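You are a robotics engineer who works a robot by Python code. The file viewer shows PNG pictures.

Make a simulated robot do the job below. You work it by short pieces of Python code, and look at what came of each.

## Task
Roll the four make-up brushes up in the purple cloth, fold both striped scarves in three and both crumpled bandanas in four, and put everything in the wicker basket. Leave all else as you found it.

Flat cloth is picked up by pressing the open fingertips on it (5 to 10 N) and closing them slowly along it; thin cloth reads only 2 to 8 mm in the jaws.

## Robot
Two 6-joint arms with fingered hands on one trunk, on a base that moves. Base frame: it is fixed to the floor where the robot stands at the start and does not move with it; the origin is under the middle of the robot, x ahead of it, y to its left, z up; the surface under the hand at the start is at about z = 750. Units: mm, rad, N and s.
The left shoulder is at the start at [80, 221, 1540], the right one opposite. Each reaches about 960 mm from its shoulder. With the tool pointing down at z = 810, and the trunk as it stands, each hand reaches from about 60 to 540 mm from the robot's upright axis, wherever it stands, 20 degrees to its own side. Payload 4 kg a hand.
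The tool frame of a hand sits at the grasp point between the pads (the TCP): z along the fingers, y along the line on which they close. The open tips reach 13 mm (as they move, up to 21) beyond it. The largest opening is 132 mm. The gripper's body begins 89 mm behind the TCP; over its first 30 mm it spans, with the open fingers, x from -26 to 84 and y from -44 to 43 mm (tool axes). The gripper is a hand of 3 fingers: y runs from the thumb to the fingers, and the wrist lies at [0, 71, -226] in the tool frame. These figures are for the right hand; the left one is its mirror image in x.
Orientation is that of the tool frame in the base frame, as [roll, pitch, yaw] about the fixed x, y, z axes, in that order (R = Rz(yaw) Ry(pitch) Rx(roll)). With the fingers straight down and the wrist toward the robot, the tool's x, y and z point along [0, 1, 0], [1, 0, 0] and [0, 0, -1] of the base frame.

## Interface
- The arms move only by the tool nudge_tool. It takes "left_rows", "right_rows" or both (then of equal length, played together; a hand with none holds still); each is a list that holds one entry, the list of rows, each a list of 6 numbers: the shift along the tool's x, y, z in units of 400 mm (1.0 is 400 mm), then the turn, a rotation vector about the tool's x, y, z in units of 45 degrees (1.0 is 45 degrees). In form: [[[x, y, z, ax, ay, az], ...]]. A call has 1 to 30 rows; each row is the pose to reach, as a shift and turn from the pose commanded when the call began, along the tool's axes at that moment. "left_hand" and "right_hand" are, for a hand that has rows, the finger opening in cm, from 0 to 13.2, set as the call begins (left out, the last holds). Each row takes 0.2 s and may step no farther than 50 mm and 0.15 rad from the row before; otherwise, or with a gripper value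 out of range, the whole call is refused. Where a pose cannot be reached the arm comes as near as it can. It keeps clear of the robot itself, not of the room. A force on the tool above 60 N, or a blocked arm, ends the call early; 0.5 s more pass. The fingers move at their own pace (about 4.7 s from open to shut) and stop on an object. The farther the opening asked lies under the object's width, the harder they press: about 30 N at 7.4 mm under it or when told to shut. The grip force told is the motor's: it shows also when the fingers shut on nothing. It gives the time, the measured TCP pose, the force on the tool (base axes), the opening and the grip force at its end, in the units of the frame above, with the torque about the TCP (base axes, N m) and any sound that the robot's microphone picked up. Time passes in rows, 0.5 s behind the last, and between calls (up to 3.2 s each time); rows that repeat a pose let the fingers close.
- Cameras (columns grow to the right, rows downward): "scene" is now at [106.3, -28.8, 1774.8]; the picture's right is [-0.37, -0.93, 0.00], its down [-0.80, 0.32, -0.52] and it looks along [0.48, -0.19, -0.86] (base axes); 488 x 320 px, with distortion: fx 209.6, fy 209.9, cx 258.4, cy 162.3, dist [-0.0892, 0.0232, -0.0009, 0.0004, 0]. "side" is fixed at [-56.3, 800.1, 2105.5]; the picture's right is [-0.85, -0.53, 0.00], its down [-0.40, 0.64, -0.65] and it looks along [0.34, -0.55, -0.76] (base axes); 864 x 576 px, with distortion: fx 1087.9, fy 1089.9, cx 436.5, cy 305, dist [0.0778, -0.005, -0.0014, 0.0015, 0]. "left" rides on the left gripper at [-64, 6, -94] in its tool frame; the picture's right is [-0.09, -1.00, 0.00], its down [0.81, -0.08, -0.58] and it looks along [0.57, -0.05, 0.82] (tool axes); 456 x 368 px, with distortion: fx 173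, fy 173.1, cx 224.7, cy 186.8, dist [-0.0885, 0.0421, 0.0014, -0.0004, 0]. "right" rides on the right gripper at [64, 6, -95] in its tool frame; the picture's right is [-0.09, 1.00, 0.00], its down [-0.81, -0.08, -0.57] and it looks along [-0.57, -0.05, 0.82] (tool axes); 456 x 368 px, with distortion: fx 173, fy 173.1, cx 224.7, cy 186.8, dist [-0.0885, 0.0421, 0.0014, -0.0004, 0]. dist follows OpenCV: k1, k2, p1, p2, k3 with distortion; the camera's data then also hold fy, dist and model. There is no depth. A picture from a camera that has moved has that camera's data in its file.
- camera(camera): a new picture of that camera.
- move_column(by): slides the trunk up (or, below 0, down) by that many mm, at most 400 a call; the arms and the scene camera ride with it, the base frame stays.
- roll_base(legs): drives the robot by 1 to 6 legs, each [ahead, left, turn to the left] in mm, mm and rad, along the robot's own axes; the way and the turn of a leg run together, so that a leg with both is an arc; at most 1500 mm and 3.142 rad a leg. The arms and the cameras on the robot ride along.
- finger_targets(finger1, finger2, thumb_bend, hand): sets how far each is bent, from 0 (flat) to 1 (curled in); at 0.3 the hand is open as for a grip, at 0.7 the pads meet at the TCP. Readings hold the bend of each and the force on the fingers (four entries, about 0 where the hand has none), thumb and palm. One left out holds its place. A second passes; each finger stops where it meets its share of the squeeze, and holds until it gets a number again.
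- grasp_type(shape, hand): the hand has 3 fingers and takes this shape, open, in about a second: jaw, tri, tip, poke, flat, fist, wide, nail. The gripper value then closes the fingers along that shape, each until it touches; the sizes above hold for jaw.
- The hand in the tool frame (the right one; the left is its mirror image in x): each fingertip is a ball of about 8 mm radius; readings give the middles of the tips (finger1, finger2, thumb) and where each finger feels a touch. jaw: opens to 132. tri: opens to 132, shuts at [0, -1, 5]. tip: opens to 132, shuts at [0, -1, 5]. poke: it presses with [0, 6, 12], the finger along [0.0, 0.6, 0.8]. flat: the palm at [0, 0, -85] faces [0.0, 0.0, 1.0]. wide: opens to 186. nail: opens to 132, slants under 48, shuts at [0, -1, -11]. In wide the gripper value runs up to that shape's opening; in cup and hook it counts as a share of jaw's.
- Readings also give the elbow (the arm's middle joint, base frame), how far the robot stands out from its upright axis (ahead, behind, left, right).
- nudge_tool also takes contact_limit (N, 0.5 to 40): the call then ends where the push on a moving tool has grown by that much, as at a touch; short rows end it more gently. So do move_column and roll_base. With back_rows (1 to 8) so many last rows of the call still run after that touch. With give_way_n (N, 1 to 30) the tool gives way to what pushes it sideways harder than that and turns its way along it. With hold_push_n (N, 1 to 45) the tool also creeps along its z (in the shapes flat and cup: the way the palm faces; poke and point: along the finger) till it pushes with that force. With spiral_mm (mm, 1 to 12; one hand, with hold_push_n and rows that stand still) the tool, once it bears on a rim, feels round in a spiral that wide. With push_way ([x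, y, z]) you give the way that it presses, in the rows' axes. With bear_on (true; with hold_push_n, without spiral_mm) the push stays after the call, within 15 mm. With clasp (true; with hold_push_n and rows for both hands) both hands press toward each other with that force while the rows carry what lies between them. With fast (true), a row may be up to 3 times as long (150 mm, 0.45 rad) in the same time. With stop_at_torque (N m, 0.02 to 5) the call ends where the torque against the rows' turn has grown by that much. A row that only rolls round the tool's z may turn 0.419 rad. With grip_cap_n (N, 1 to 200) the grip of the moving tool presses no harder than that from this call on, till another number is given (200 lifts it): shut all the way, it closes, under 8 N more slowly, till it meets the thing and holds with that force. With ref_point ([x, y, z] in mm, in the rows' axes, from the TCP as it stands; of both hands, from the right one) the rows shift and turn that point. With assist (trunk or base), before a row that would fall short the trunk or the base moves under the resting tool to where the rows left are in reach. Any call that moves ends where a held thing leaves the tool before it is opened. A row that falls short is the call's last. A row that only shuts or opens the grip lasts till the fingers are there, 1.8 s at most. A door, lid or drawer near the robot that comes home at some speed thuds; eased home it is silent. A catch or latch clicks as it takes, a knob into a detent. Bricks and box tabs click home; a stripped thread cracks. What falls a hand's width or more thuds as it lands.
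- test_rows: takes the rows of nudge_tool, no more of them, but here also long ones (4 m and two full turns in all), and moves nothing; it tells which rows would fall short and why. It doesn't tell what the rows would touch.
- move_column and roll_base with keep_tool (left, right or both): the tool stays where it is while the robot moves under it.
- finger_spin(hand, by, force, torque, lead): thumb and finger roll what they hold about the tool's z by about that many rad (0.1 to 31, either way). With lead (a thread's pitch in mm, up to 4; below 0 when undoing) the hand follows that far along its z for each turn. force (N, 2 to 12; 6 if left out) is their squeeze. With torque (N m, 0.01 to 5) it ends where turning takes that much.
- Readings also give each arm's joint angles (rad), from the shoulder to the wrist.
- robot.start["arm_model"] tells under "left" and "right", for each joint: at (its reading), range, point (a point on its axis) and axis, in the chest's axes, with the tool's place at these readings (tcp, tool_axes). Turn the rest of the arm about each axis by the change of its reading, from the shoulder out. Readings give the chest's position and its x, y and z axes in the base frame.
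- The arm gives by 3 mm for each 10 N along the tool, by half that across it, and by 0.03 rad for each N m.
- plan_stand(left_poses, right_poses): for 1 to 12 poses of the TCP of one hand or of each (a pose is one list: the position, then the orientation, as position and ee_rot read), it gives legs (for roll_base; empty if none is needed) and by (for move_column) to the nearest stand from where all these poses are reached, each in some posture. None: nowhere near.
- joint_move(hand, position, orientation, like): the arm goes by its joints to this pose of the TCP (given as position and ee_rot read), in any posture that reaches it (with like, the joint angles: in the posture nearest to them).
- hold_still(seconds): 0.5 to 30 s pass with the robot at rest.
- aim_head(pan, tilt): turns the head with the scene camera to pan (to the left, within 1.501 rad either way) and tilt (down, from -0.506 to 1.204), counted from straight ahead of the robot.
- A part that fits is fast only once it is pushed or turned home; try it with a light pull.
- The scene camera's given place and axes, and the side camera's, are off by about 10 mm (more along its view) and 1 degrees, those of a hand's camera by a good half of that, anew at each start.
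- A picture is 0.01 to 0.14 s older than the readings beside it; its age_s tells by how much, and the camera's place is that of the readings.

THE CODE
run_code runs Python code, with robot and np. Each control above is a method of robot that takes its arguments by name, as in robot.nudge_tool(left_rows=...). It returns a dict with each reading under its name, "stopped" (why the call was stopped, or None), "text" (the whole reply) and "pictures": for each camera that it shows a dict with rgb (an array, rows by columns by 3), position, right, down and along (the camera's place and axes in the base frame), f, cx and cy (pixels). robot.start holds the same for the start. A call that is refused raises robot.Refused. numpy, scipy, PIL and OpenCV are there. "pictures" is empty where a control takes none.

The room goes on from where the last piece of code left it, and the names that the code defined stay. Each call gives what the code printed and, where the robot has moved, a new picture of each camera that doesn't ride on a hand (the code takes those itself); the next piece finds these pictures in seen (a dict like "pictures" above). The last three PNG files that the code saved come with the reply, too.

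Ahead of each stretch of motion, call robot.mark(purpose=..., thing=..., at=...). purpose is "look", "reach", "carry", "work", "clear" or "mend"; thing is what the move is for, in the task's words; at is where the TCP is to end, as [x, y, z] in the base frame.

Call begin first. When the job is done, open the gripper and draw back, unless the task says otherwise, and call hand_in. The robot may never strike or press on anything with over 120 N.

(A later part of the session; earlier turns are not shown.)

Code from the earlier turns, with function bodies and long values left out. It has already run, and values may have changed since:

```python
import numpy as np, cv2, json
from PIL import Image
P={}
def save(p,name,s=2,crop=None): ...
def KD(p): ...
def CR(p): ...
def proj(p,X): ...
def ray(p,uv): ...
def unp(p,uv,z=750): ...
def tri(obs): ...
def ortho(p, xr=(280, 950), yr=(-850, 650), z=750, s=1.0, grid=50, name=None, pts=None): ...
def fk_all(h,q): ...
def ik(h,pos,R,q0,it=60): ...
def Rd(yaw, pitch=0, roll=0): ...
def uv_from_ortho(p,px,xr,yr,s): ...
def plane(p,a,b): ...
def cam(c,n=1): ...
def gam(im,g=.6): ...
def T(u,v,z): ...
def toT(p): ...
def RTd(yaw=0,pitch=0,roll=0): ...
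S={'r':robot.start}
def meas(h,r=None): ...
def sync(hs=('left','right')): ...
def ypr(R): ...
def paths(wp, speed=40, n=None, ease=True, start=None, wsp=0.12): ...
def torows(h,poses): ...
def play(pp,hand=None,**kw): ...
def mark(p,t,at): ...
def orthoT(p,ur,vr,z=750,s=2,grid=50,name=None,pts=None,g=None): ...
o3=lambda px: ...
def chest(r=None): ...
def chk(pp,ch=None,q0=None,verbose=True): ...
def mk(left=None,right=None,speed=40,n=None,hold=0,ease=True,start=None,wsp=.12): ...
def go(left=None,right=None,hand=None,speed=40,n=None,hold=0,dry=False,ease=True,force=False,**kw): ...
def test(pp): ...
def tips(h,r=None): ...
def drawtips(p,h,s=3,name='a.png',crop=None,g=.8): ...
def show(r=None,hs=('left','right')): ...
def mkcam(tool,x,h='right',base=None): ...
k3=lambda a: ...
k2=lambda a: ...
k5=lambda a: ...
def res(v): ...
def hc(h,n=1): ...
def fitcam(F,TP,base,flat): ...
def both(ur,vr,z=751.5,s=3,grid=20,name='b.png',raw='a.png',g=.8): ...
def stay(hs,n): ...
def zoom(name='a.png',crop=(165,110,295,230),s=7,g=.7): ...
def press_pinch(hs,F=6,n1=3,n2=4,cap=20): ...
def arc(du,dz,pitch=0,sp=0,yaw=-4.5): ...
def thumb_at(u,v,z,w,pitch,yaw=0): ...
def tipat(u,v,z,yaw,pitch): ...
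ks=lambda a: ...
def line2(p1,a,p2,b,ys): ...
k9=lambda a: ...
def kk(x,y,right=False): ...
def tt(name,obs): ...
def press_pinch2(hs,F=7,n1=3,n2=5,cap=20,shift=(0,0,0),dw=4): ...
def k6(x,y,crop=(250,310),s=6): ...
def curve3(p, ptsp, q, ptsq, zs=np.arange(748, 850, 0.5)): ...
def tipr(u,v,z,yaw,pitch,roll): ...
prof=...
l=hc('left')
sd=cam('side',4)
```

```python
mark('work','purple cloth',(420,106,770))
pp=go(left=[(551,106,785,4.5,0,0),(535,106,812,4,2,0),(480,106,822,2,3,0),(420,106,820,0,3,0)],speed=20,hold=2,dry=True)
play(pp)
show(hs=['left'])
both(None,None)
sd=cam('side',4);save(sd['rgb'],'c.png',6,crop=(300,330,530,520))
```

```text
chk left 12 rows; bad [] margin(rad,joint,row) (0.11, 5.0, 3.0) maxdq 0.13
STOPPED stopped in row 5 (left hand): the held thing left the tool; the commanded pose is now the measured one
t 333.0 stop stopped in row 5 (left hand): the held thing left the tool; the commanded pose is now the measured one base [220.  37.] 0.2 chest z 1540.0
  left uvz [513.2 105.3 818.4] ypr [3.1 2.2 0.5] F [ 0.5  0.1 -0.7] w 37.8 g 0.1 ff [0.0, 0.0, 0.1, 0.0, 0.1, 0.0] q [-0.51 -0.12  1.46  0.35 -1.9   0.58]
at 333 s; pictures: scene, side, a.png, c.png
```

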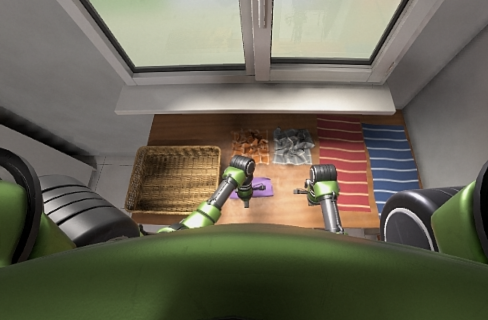

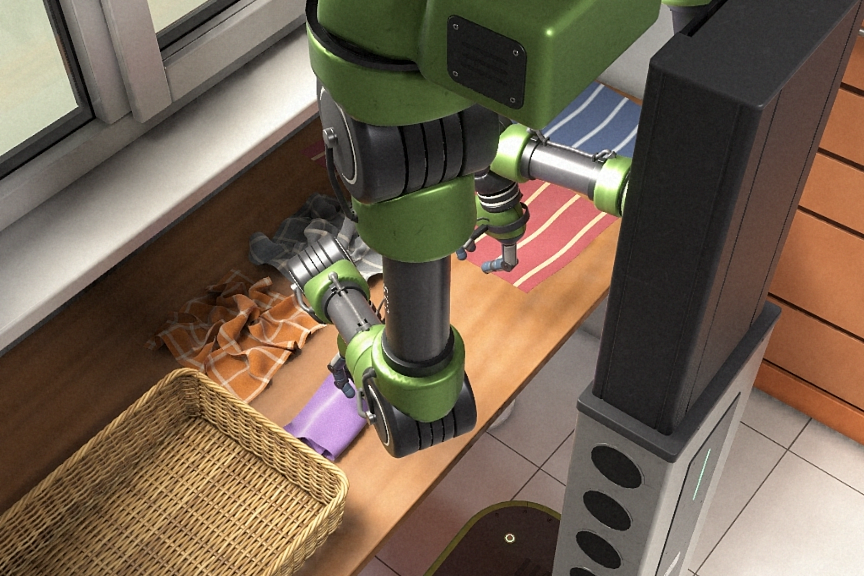

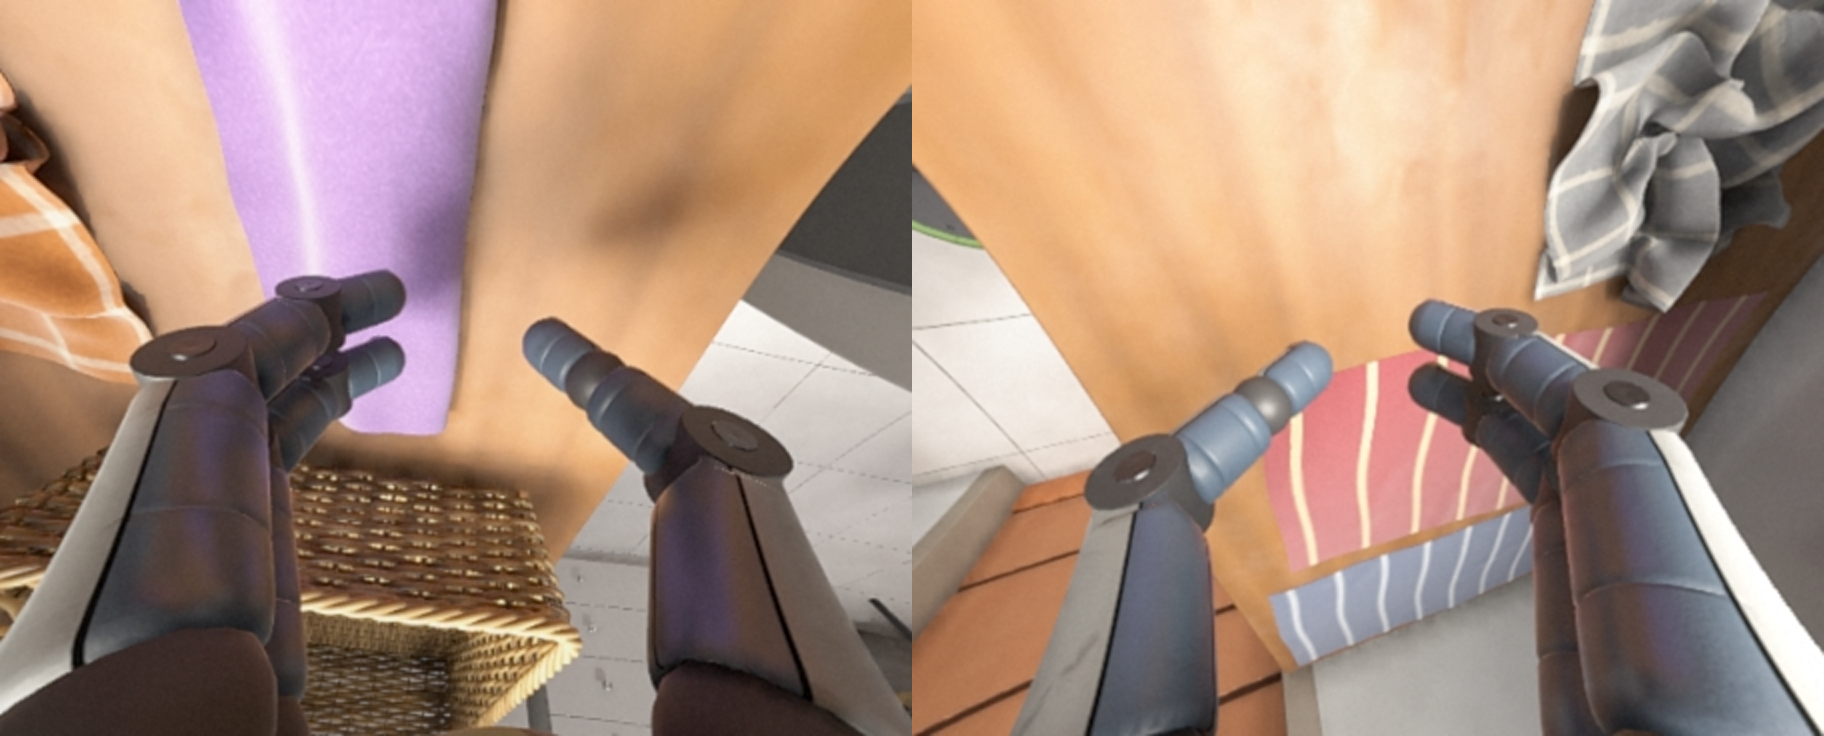

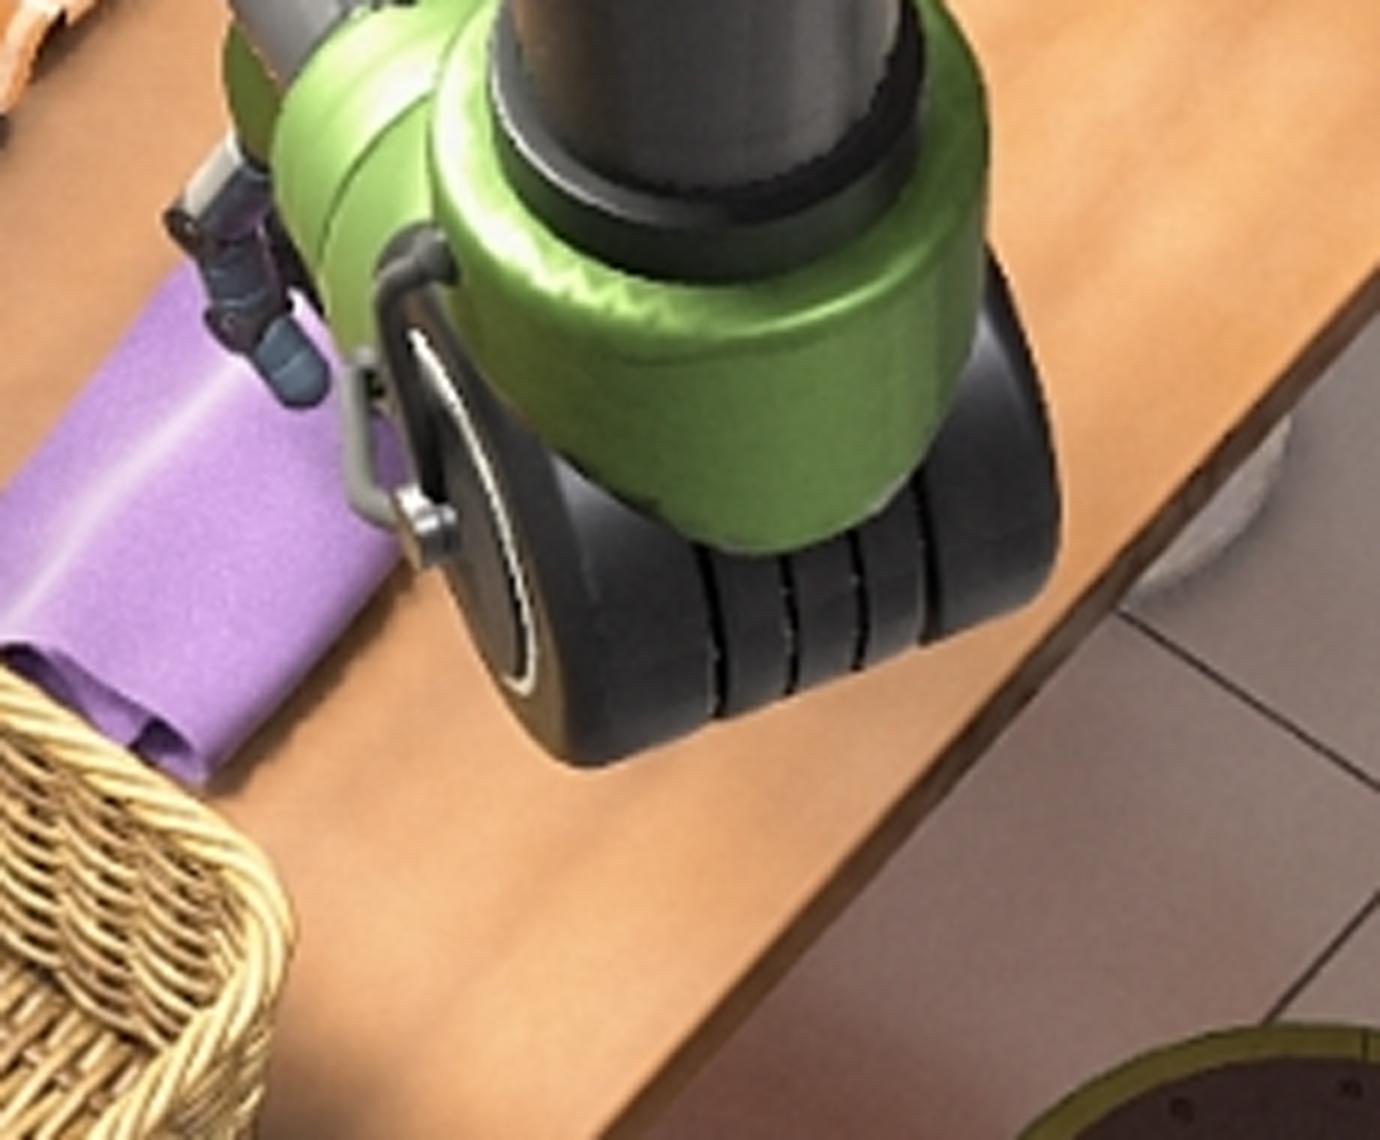

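```python
Lb=hc('left')
mark('mend','purple cloth',(555,106,781))
go(left=[(535,106,815,4,1,0),(555,106,803,4.5,0,0)],speed=16,hand={'left':44},hold=1)
show(hs=['left'])
l=hc('left');r=hc('right')
Image.fromarray(np.hstack([cv2.resize(gam(q['rgb'],1.6),None,fx=2,fy=2,interpolation=cv2.INTER_CUBIC) for q in (Lb,l)])).save('a.png')
Image.fromarray(np.hstack([orthoT(q,(490,640),(20,230),775,4,10,g=1.8) for q in (Lb,l)])).save('b.png')
sd=cam('side',6);save(gam(sd['rgb'],.8),'c.png',10,crop=(270,380,390,480))
```

```text
t 334.4 stop  base [220.  37.] 0.2 chest z 1540.0
  left uvz [555.5 106.1 802.9] ypr [ 4.3  0.  -0.1] F [-0.9  0.4  0.5] w 43.5 g 0.1 ff [0.0, 0.1, 0.0, 0.1, 0.0, 0.0] q [-0.43  0.01  1.26  0.33 -1.89  0.5 ]
at 334 s; pictures: scene, side, a.png, b.png, c.png
```

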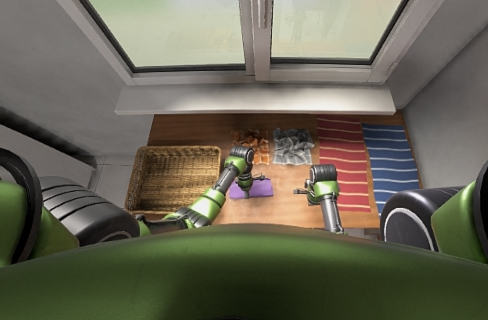

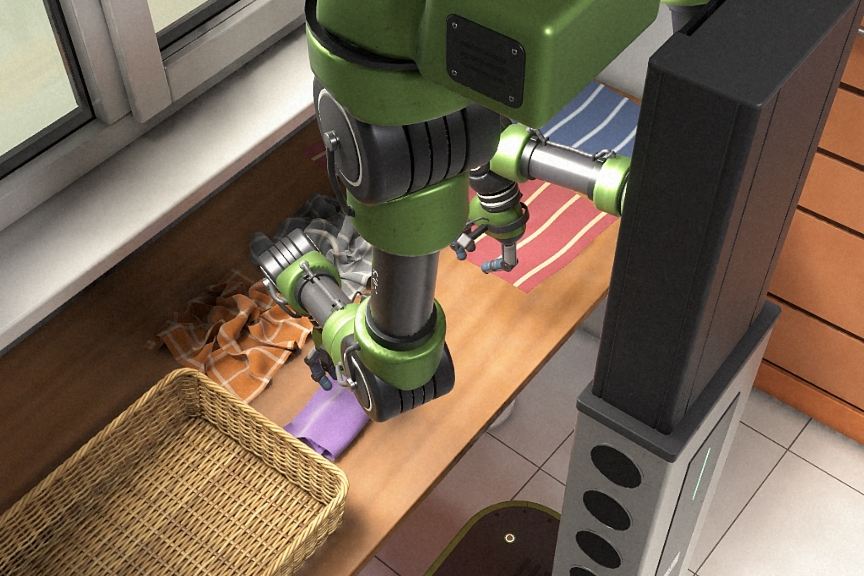

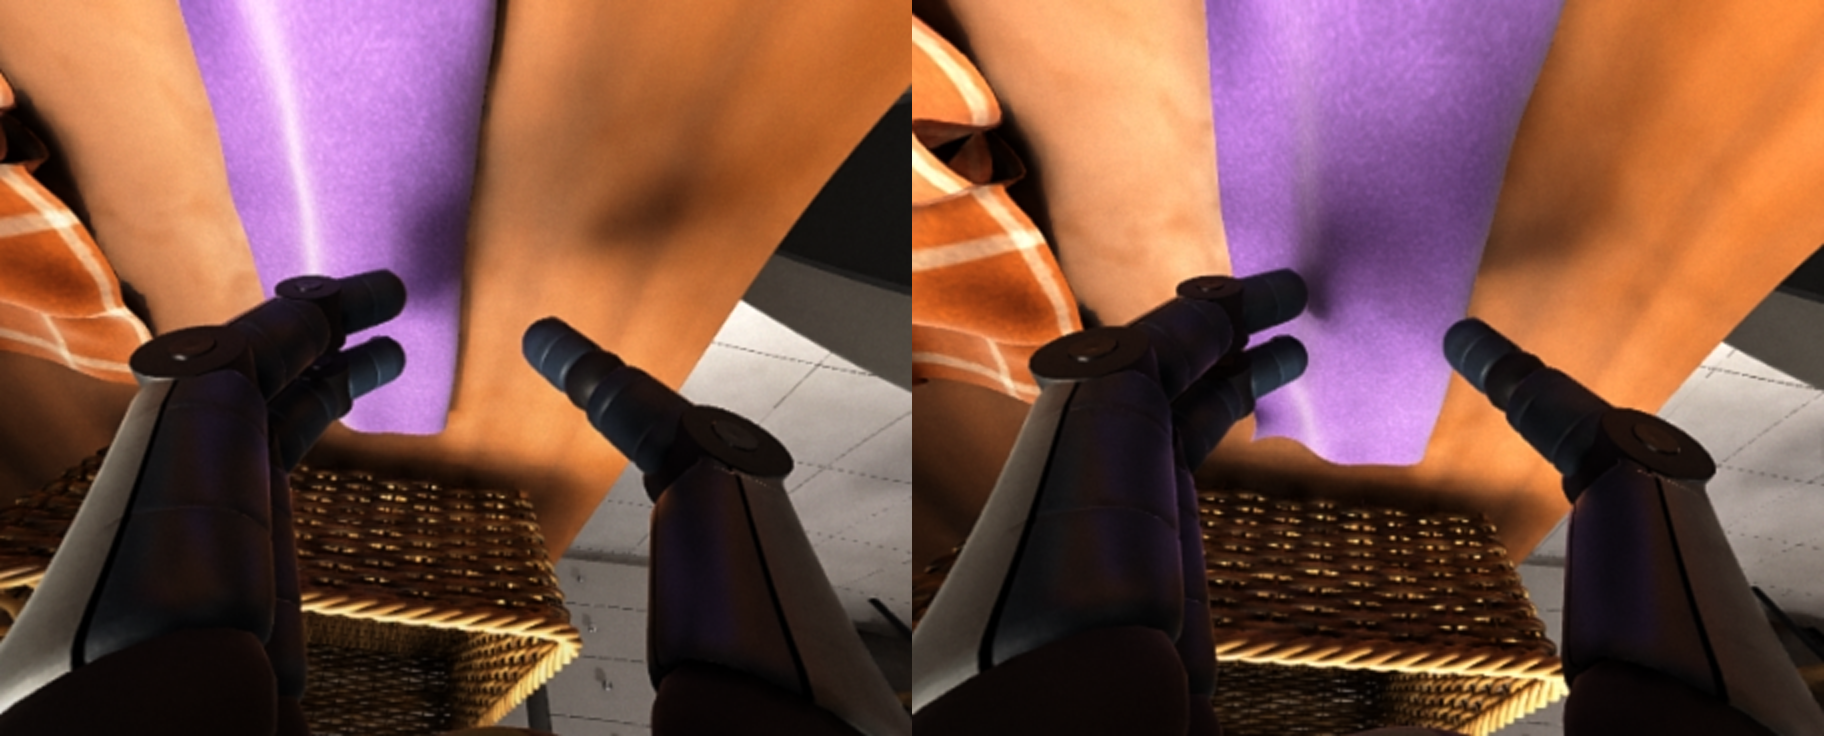

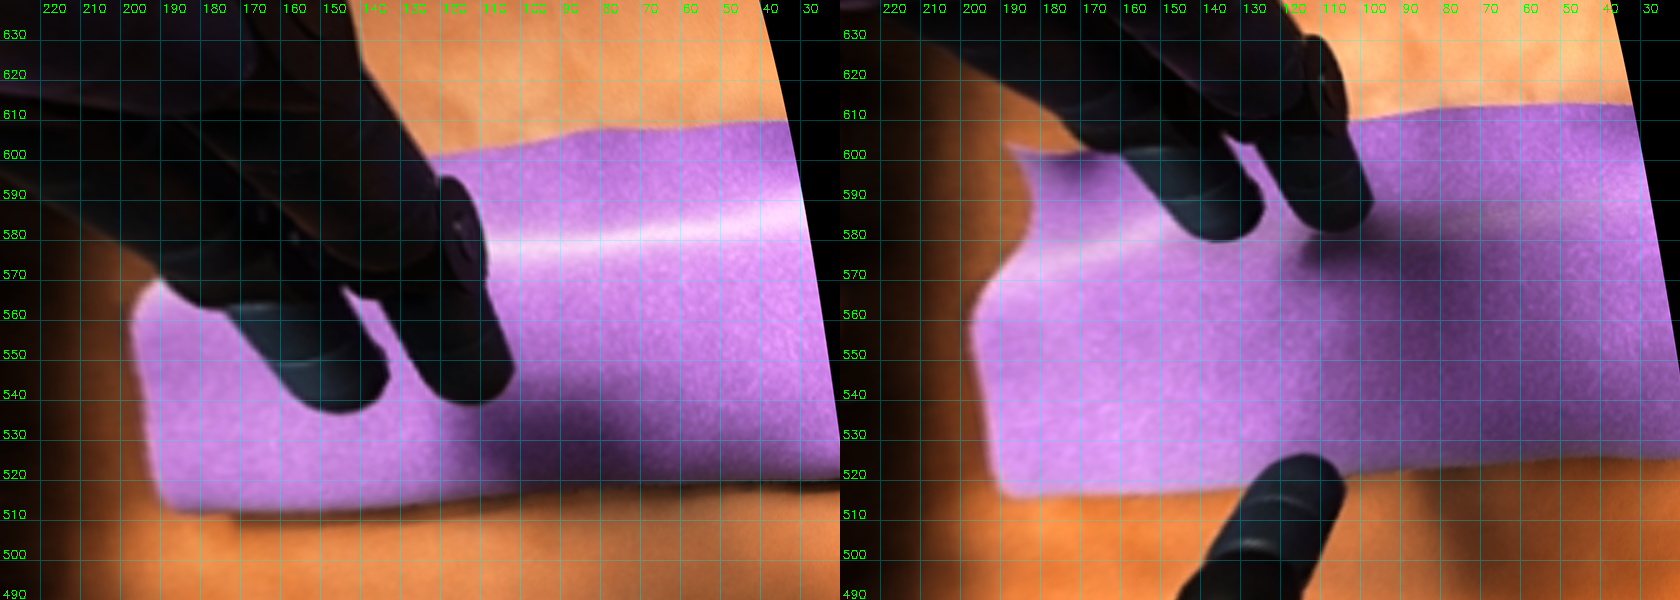

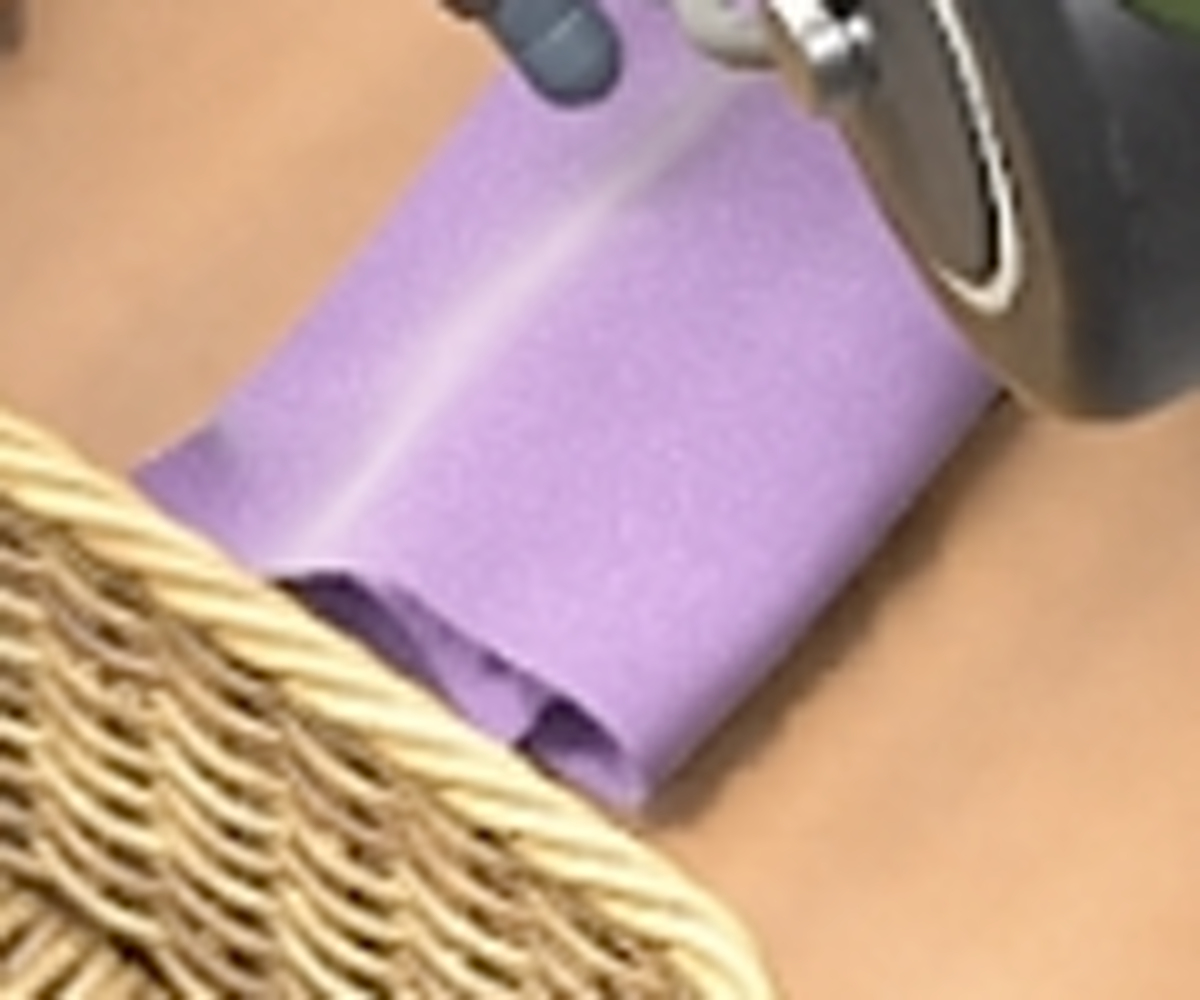

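```python
go(left=[(552,108,798,4,0,0)],n=4,hand={'left':76},hold=2)
go(left=[(551,108,765.3,4,0,0)],speed=12)
play(stay(['left'],5),hand={'left':0},grip_cap_n=9)
show(hs=['left'])
l=hc('left');save(gam(l['rgb'],1.2),'a.png',2)
sd=cam('side',6);save(gam(sd['rgb'],.8),'c.png',10,crop=(270,380,390,480))
```

```text
t 339.8 stop  base [220.  37.] 0.2 chest z 1540.0
  left uvz [551.6 107.6 765.7] ypr [3.8 0.  0. ] F [-0.3 -0.   1. ] w 55.0 g 9.1 ff [2.8, 4.5, 0.0, 0.0, 9.0, 0.0] q [-0.43  0.06  1.09  0.32 -1.77  0.46]
  extra {'left_mean force': [-0.34, 0.05, 0.94], 'left_touch': [[-12.3, 25.2, 5.7], [11.3, 24.7, 4.9], [-0.6, -33.6, 4.9]], 'right_mean force': [-0.33, 0.39, 0.56]}
at 340 s; pictures: scene, side, a.png, c.png
```

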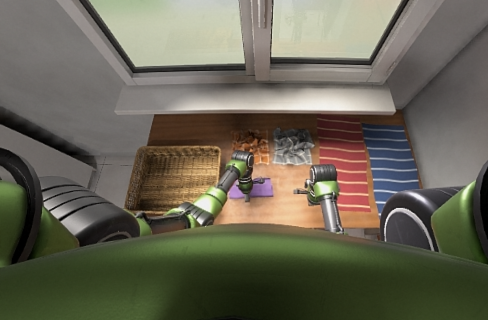

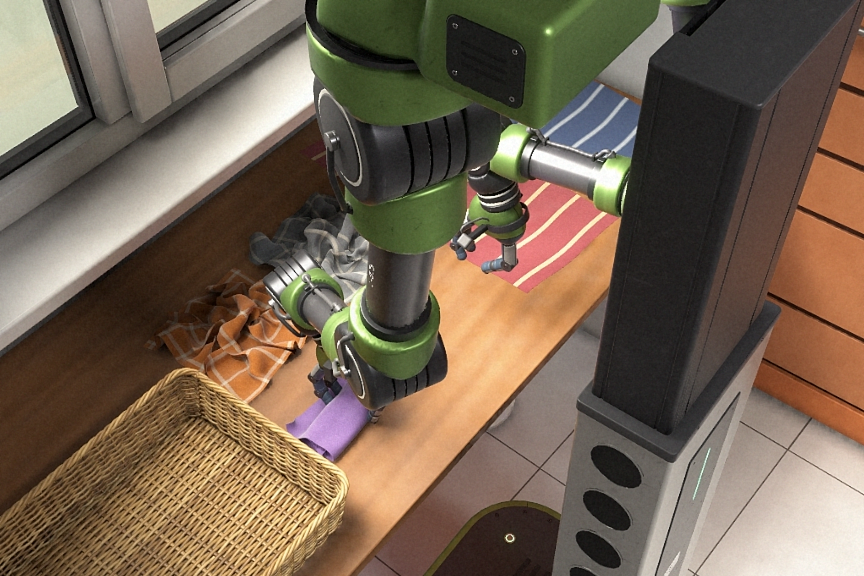

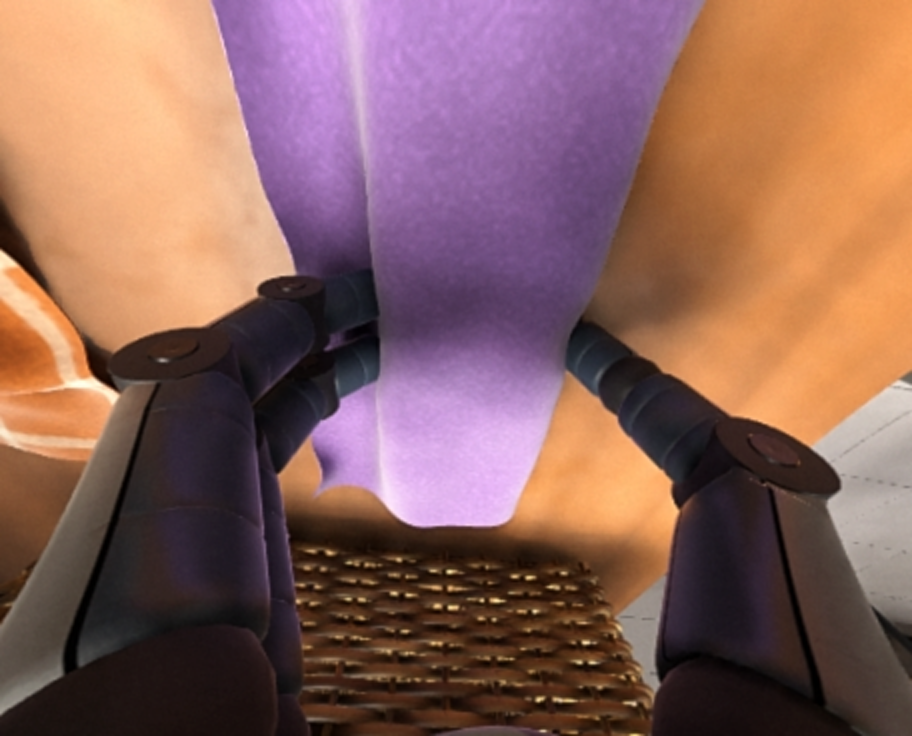

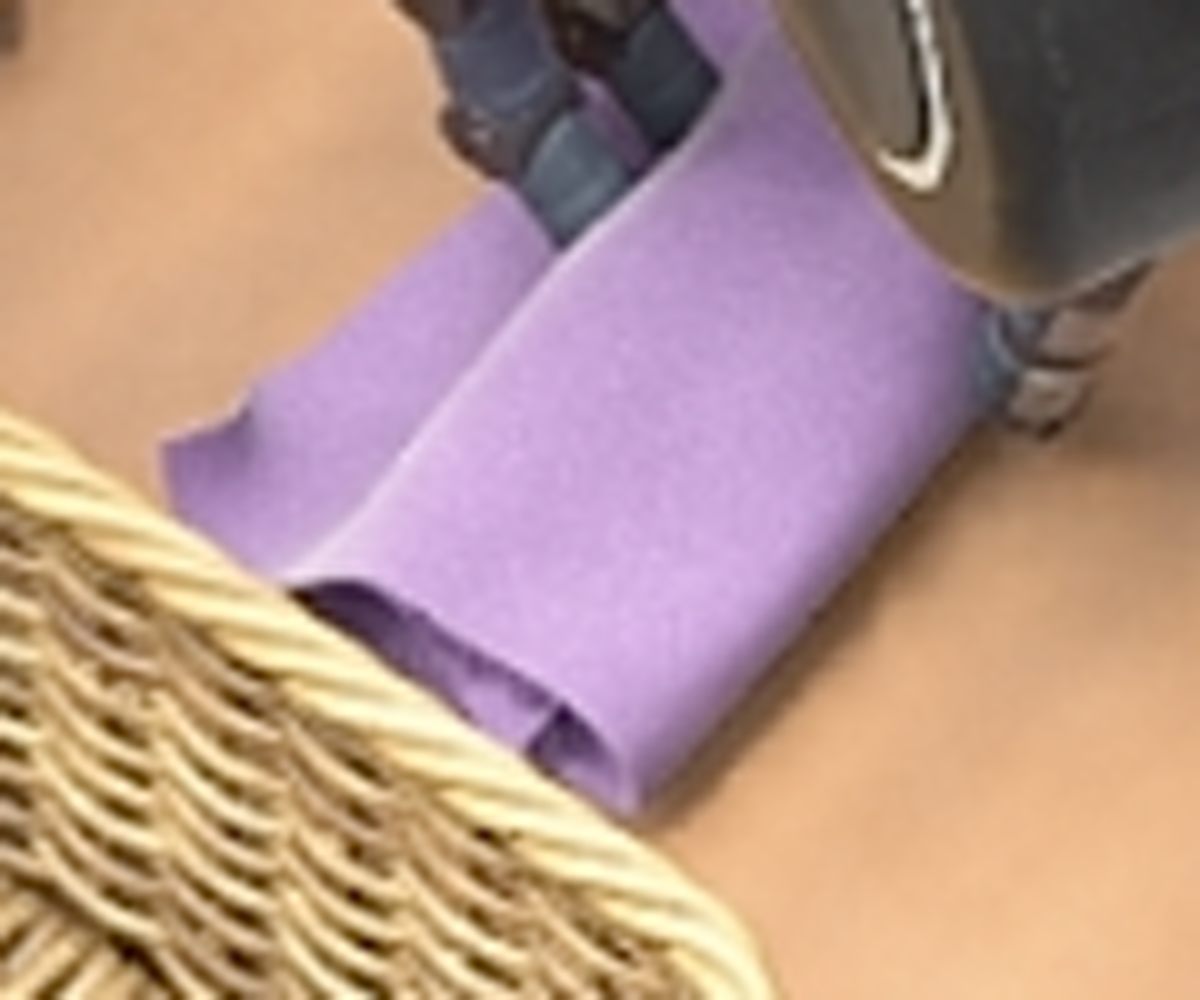

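```python
go(left=[(551,108,775,4,0,0)],n=9,ease=False)
show(hs=['left'])
l=hc('left');save(gam(l['rgb'],1.2),'a.png',2)
sd=cam('side',6);save(gam(sd['rgb'],.8),'c.png',10,crop=(270,380,390,480))
```

```text
t 341.9 stop  base [220.  37.] 0.2 chest z 1540.0
  left uvz [551.6 107.9 774.9] ypr [ 3.8  0.  -0.1] F [-0.6  0.3 -0.2] w 53.3 g 4.6 ff [1.8, 2.9, 0.0, 0.0, 5.1, 0.0] q [-0.43  0.04  1.14  0.32 -1.8   0.47]
  extra {'left_touch': [[-11.8, 25.5, 6.8], [11.1, 25.7, 7.6], [0.1, -32.9, 7.2]]}
at 342 s; pictures: scene, side, a.png, c.png
```

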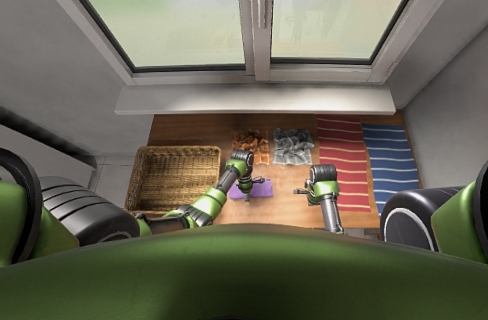

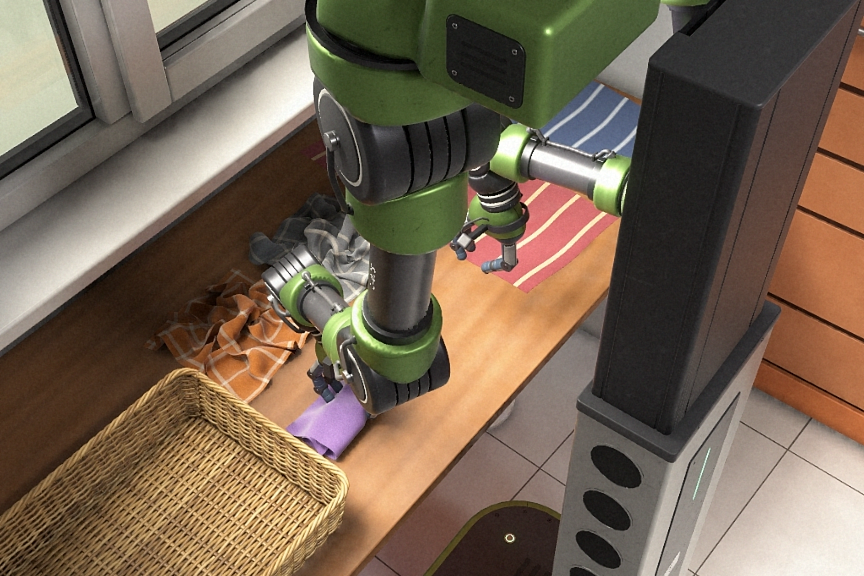

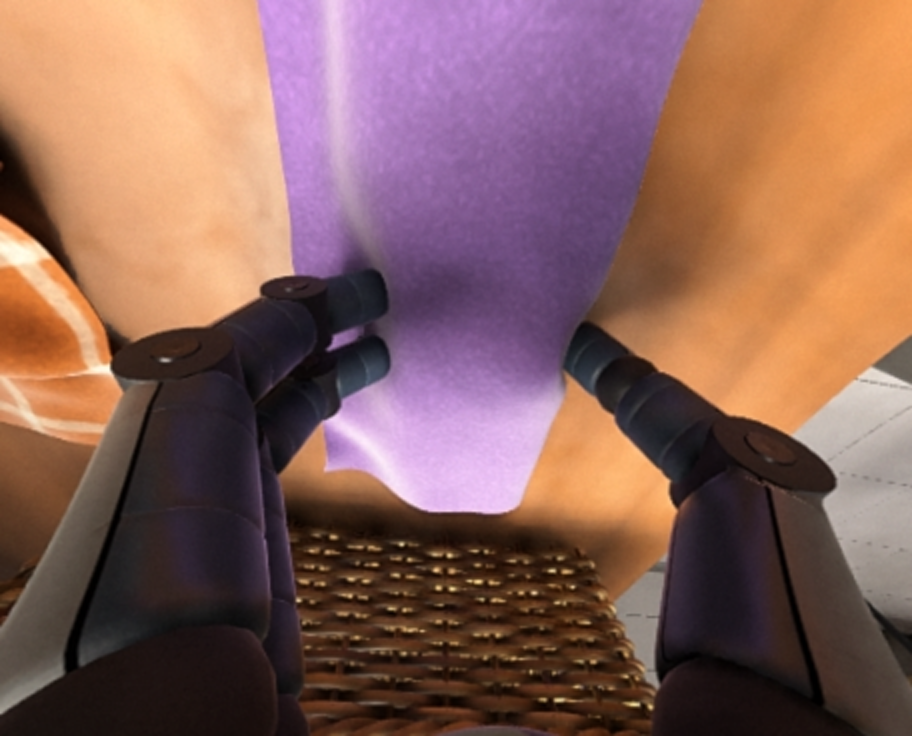

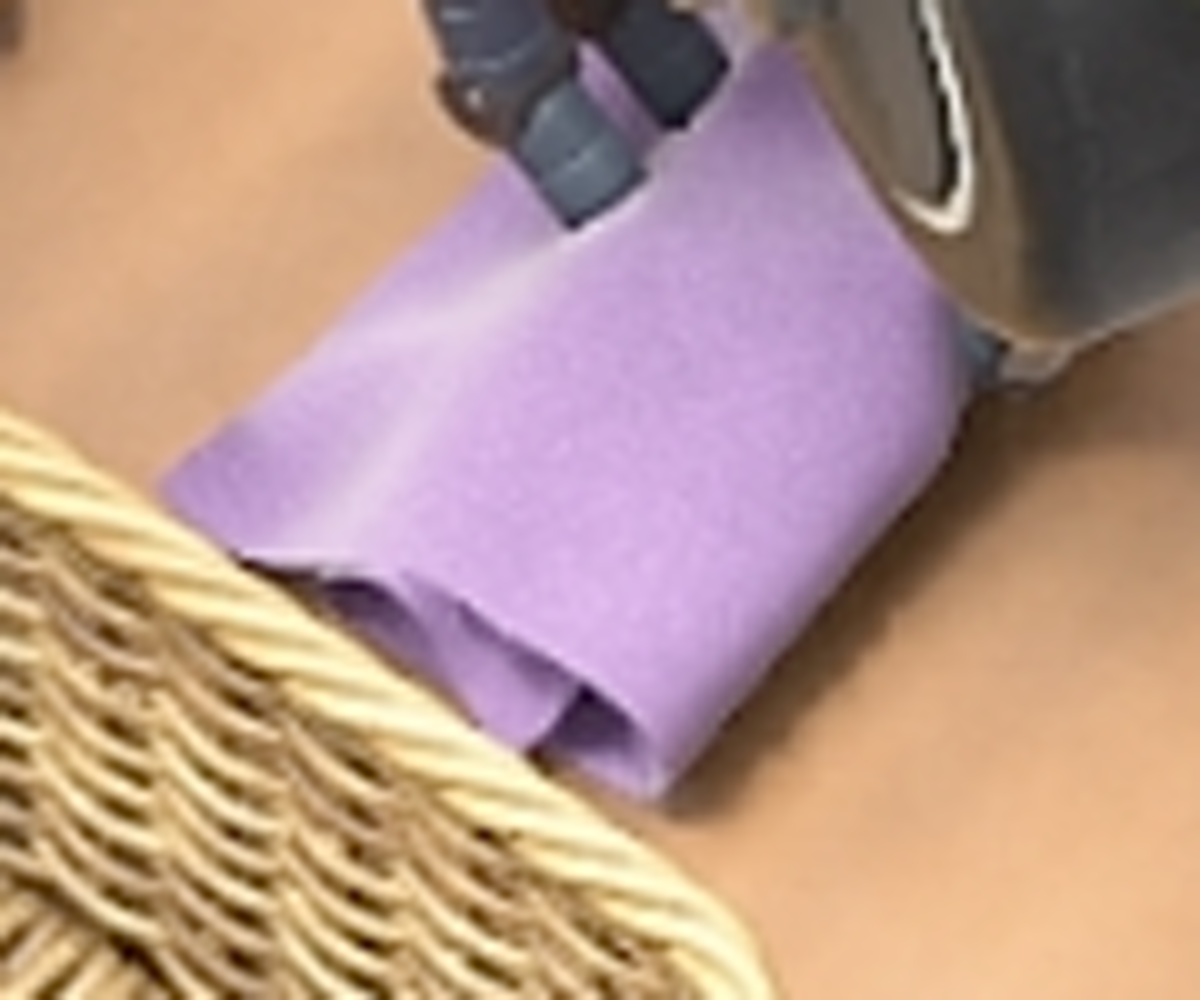

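```python
play(stay(['left'],4),hand={'left':0},grip_cap_n=14)
show(hs=['left'])
if S['r']['left_grip_width']>48:
    go(left=[(551,108,779,4,0,0)],n=5,ease=False,hold=2)
    show(hs=['left'])
l=hc('left');save(gam(l['rgb'],1.2),'a.png',2)
sd=cam('side',6);save(gam(sd['rgb'],.8),'c.png',10,crop=(270,380,390,480))
```

```text
t 343.0 stop  base [220.  37.] 0.2 chest z 1540.0
  left uvz [551.7 107.9 775. ] ypr [ 3.8  0.  -0.1] F [-0.1  0.2 -0.4] w 53.1 g 5.0 ff [1.7, 2.2, 0.0, 0.0, 4.1, 0.0] q [-0.43  0.04  1.14  0.32 -1.8   0.47]
  extra {'left_mean force': [-0.03, 0.27, -0.33], 'left_touch': [[-11.9, 25.4, 8.3], [11.6, 24.9, 7.9], [-0.3, -33.5, 7.7]], 'right_mean force': [-0.31, 0.38, 0.63]}
t 344.5 stop  base [220.  37.] 0.2 chest z 1540.0
  left uvz [551.  107.9 779.2] ypr [3.8 0.  0. ] F [-0.2 -0.   1.1] w 50.4 g 4.8 ff [1.3, 1.8, 0.1, 0.0, 3.4, 0.0] q [-0.43  0.03  1.16  0.32 -1.82  0.47]
  extra {'left_mean force': [-0.14, -0.24, 0.7], 'left_touch': [[-12.4, 23.8, 8.5], [11.8, 24.0, 7.9], [-0.3, -31.7, 8.7]], 'right_mean force': [-0.3, 0.4, 0.58]}
at 345 s; pictures: scene, side, a.png, c.png
```

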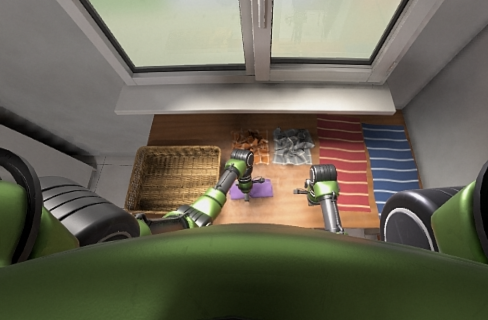

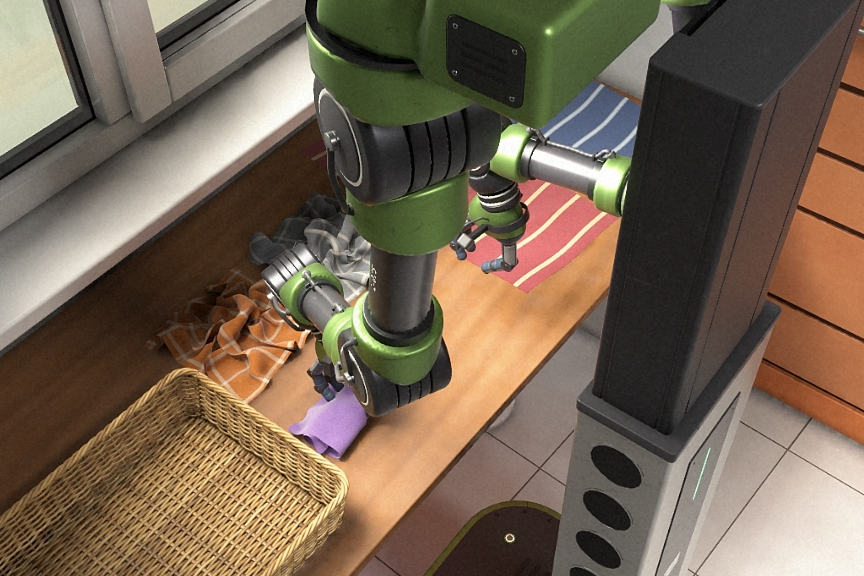

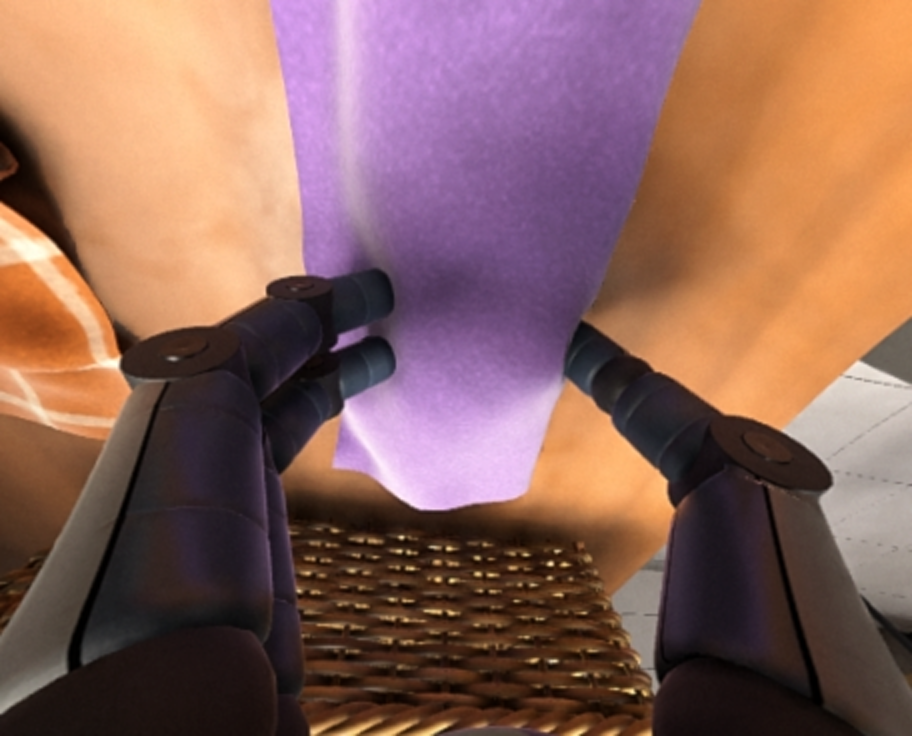

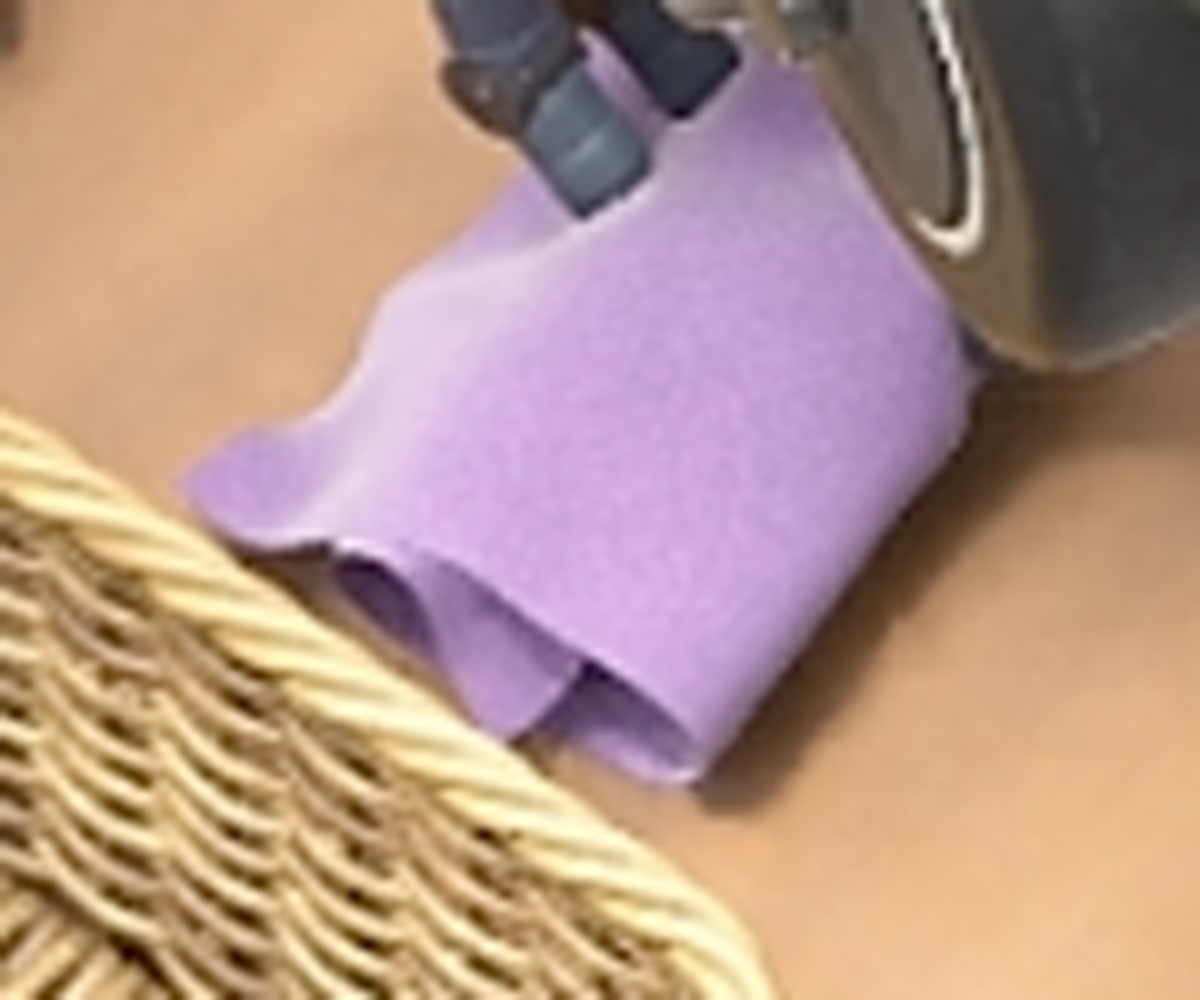

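```python
go(left=[(551,108,785,4,0,0)],n=7,ease=False,hold=3)
show(hs=['left'])
l=hc('left');save(gam(l['rgb'],1.2),'a.png',2)
sd=cam('side',6);save(gam(sd['rgb'],.8),'c.png',10,crop=(270,380,390,480))
```

```text
t 346.6 stop  base [220.  37.] 0.2 chest z 1540.0
  left uvz [551.7 107.8 785.5] ypr [ 3.8  0.  -0.1] F [-1.  -0.5  1.9] w 43.9 g 5.3 ff [0.5, 0.7, 0.1, 0.0, 2.3, 0.1] q [-0.43  0.02  1.19  0.32 -1.84  0.48]
  extra {'left_mean force': [-0.89, -0.2, 1.33], 'left_touch': [[-12.0, 18.1, 8.9], [12.4, 18.4, 8.9], [0.3, -30.0, 9.2]], 'right_mean force': [-0.29, 0.43, 0.65]}
at 348 s; pictures: scene, side, a.png, c.png
```

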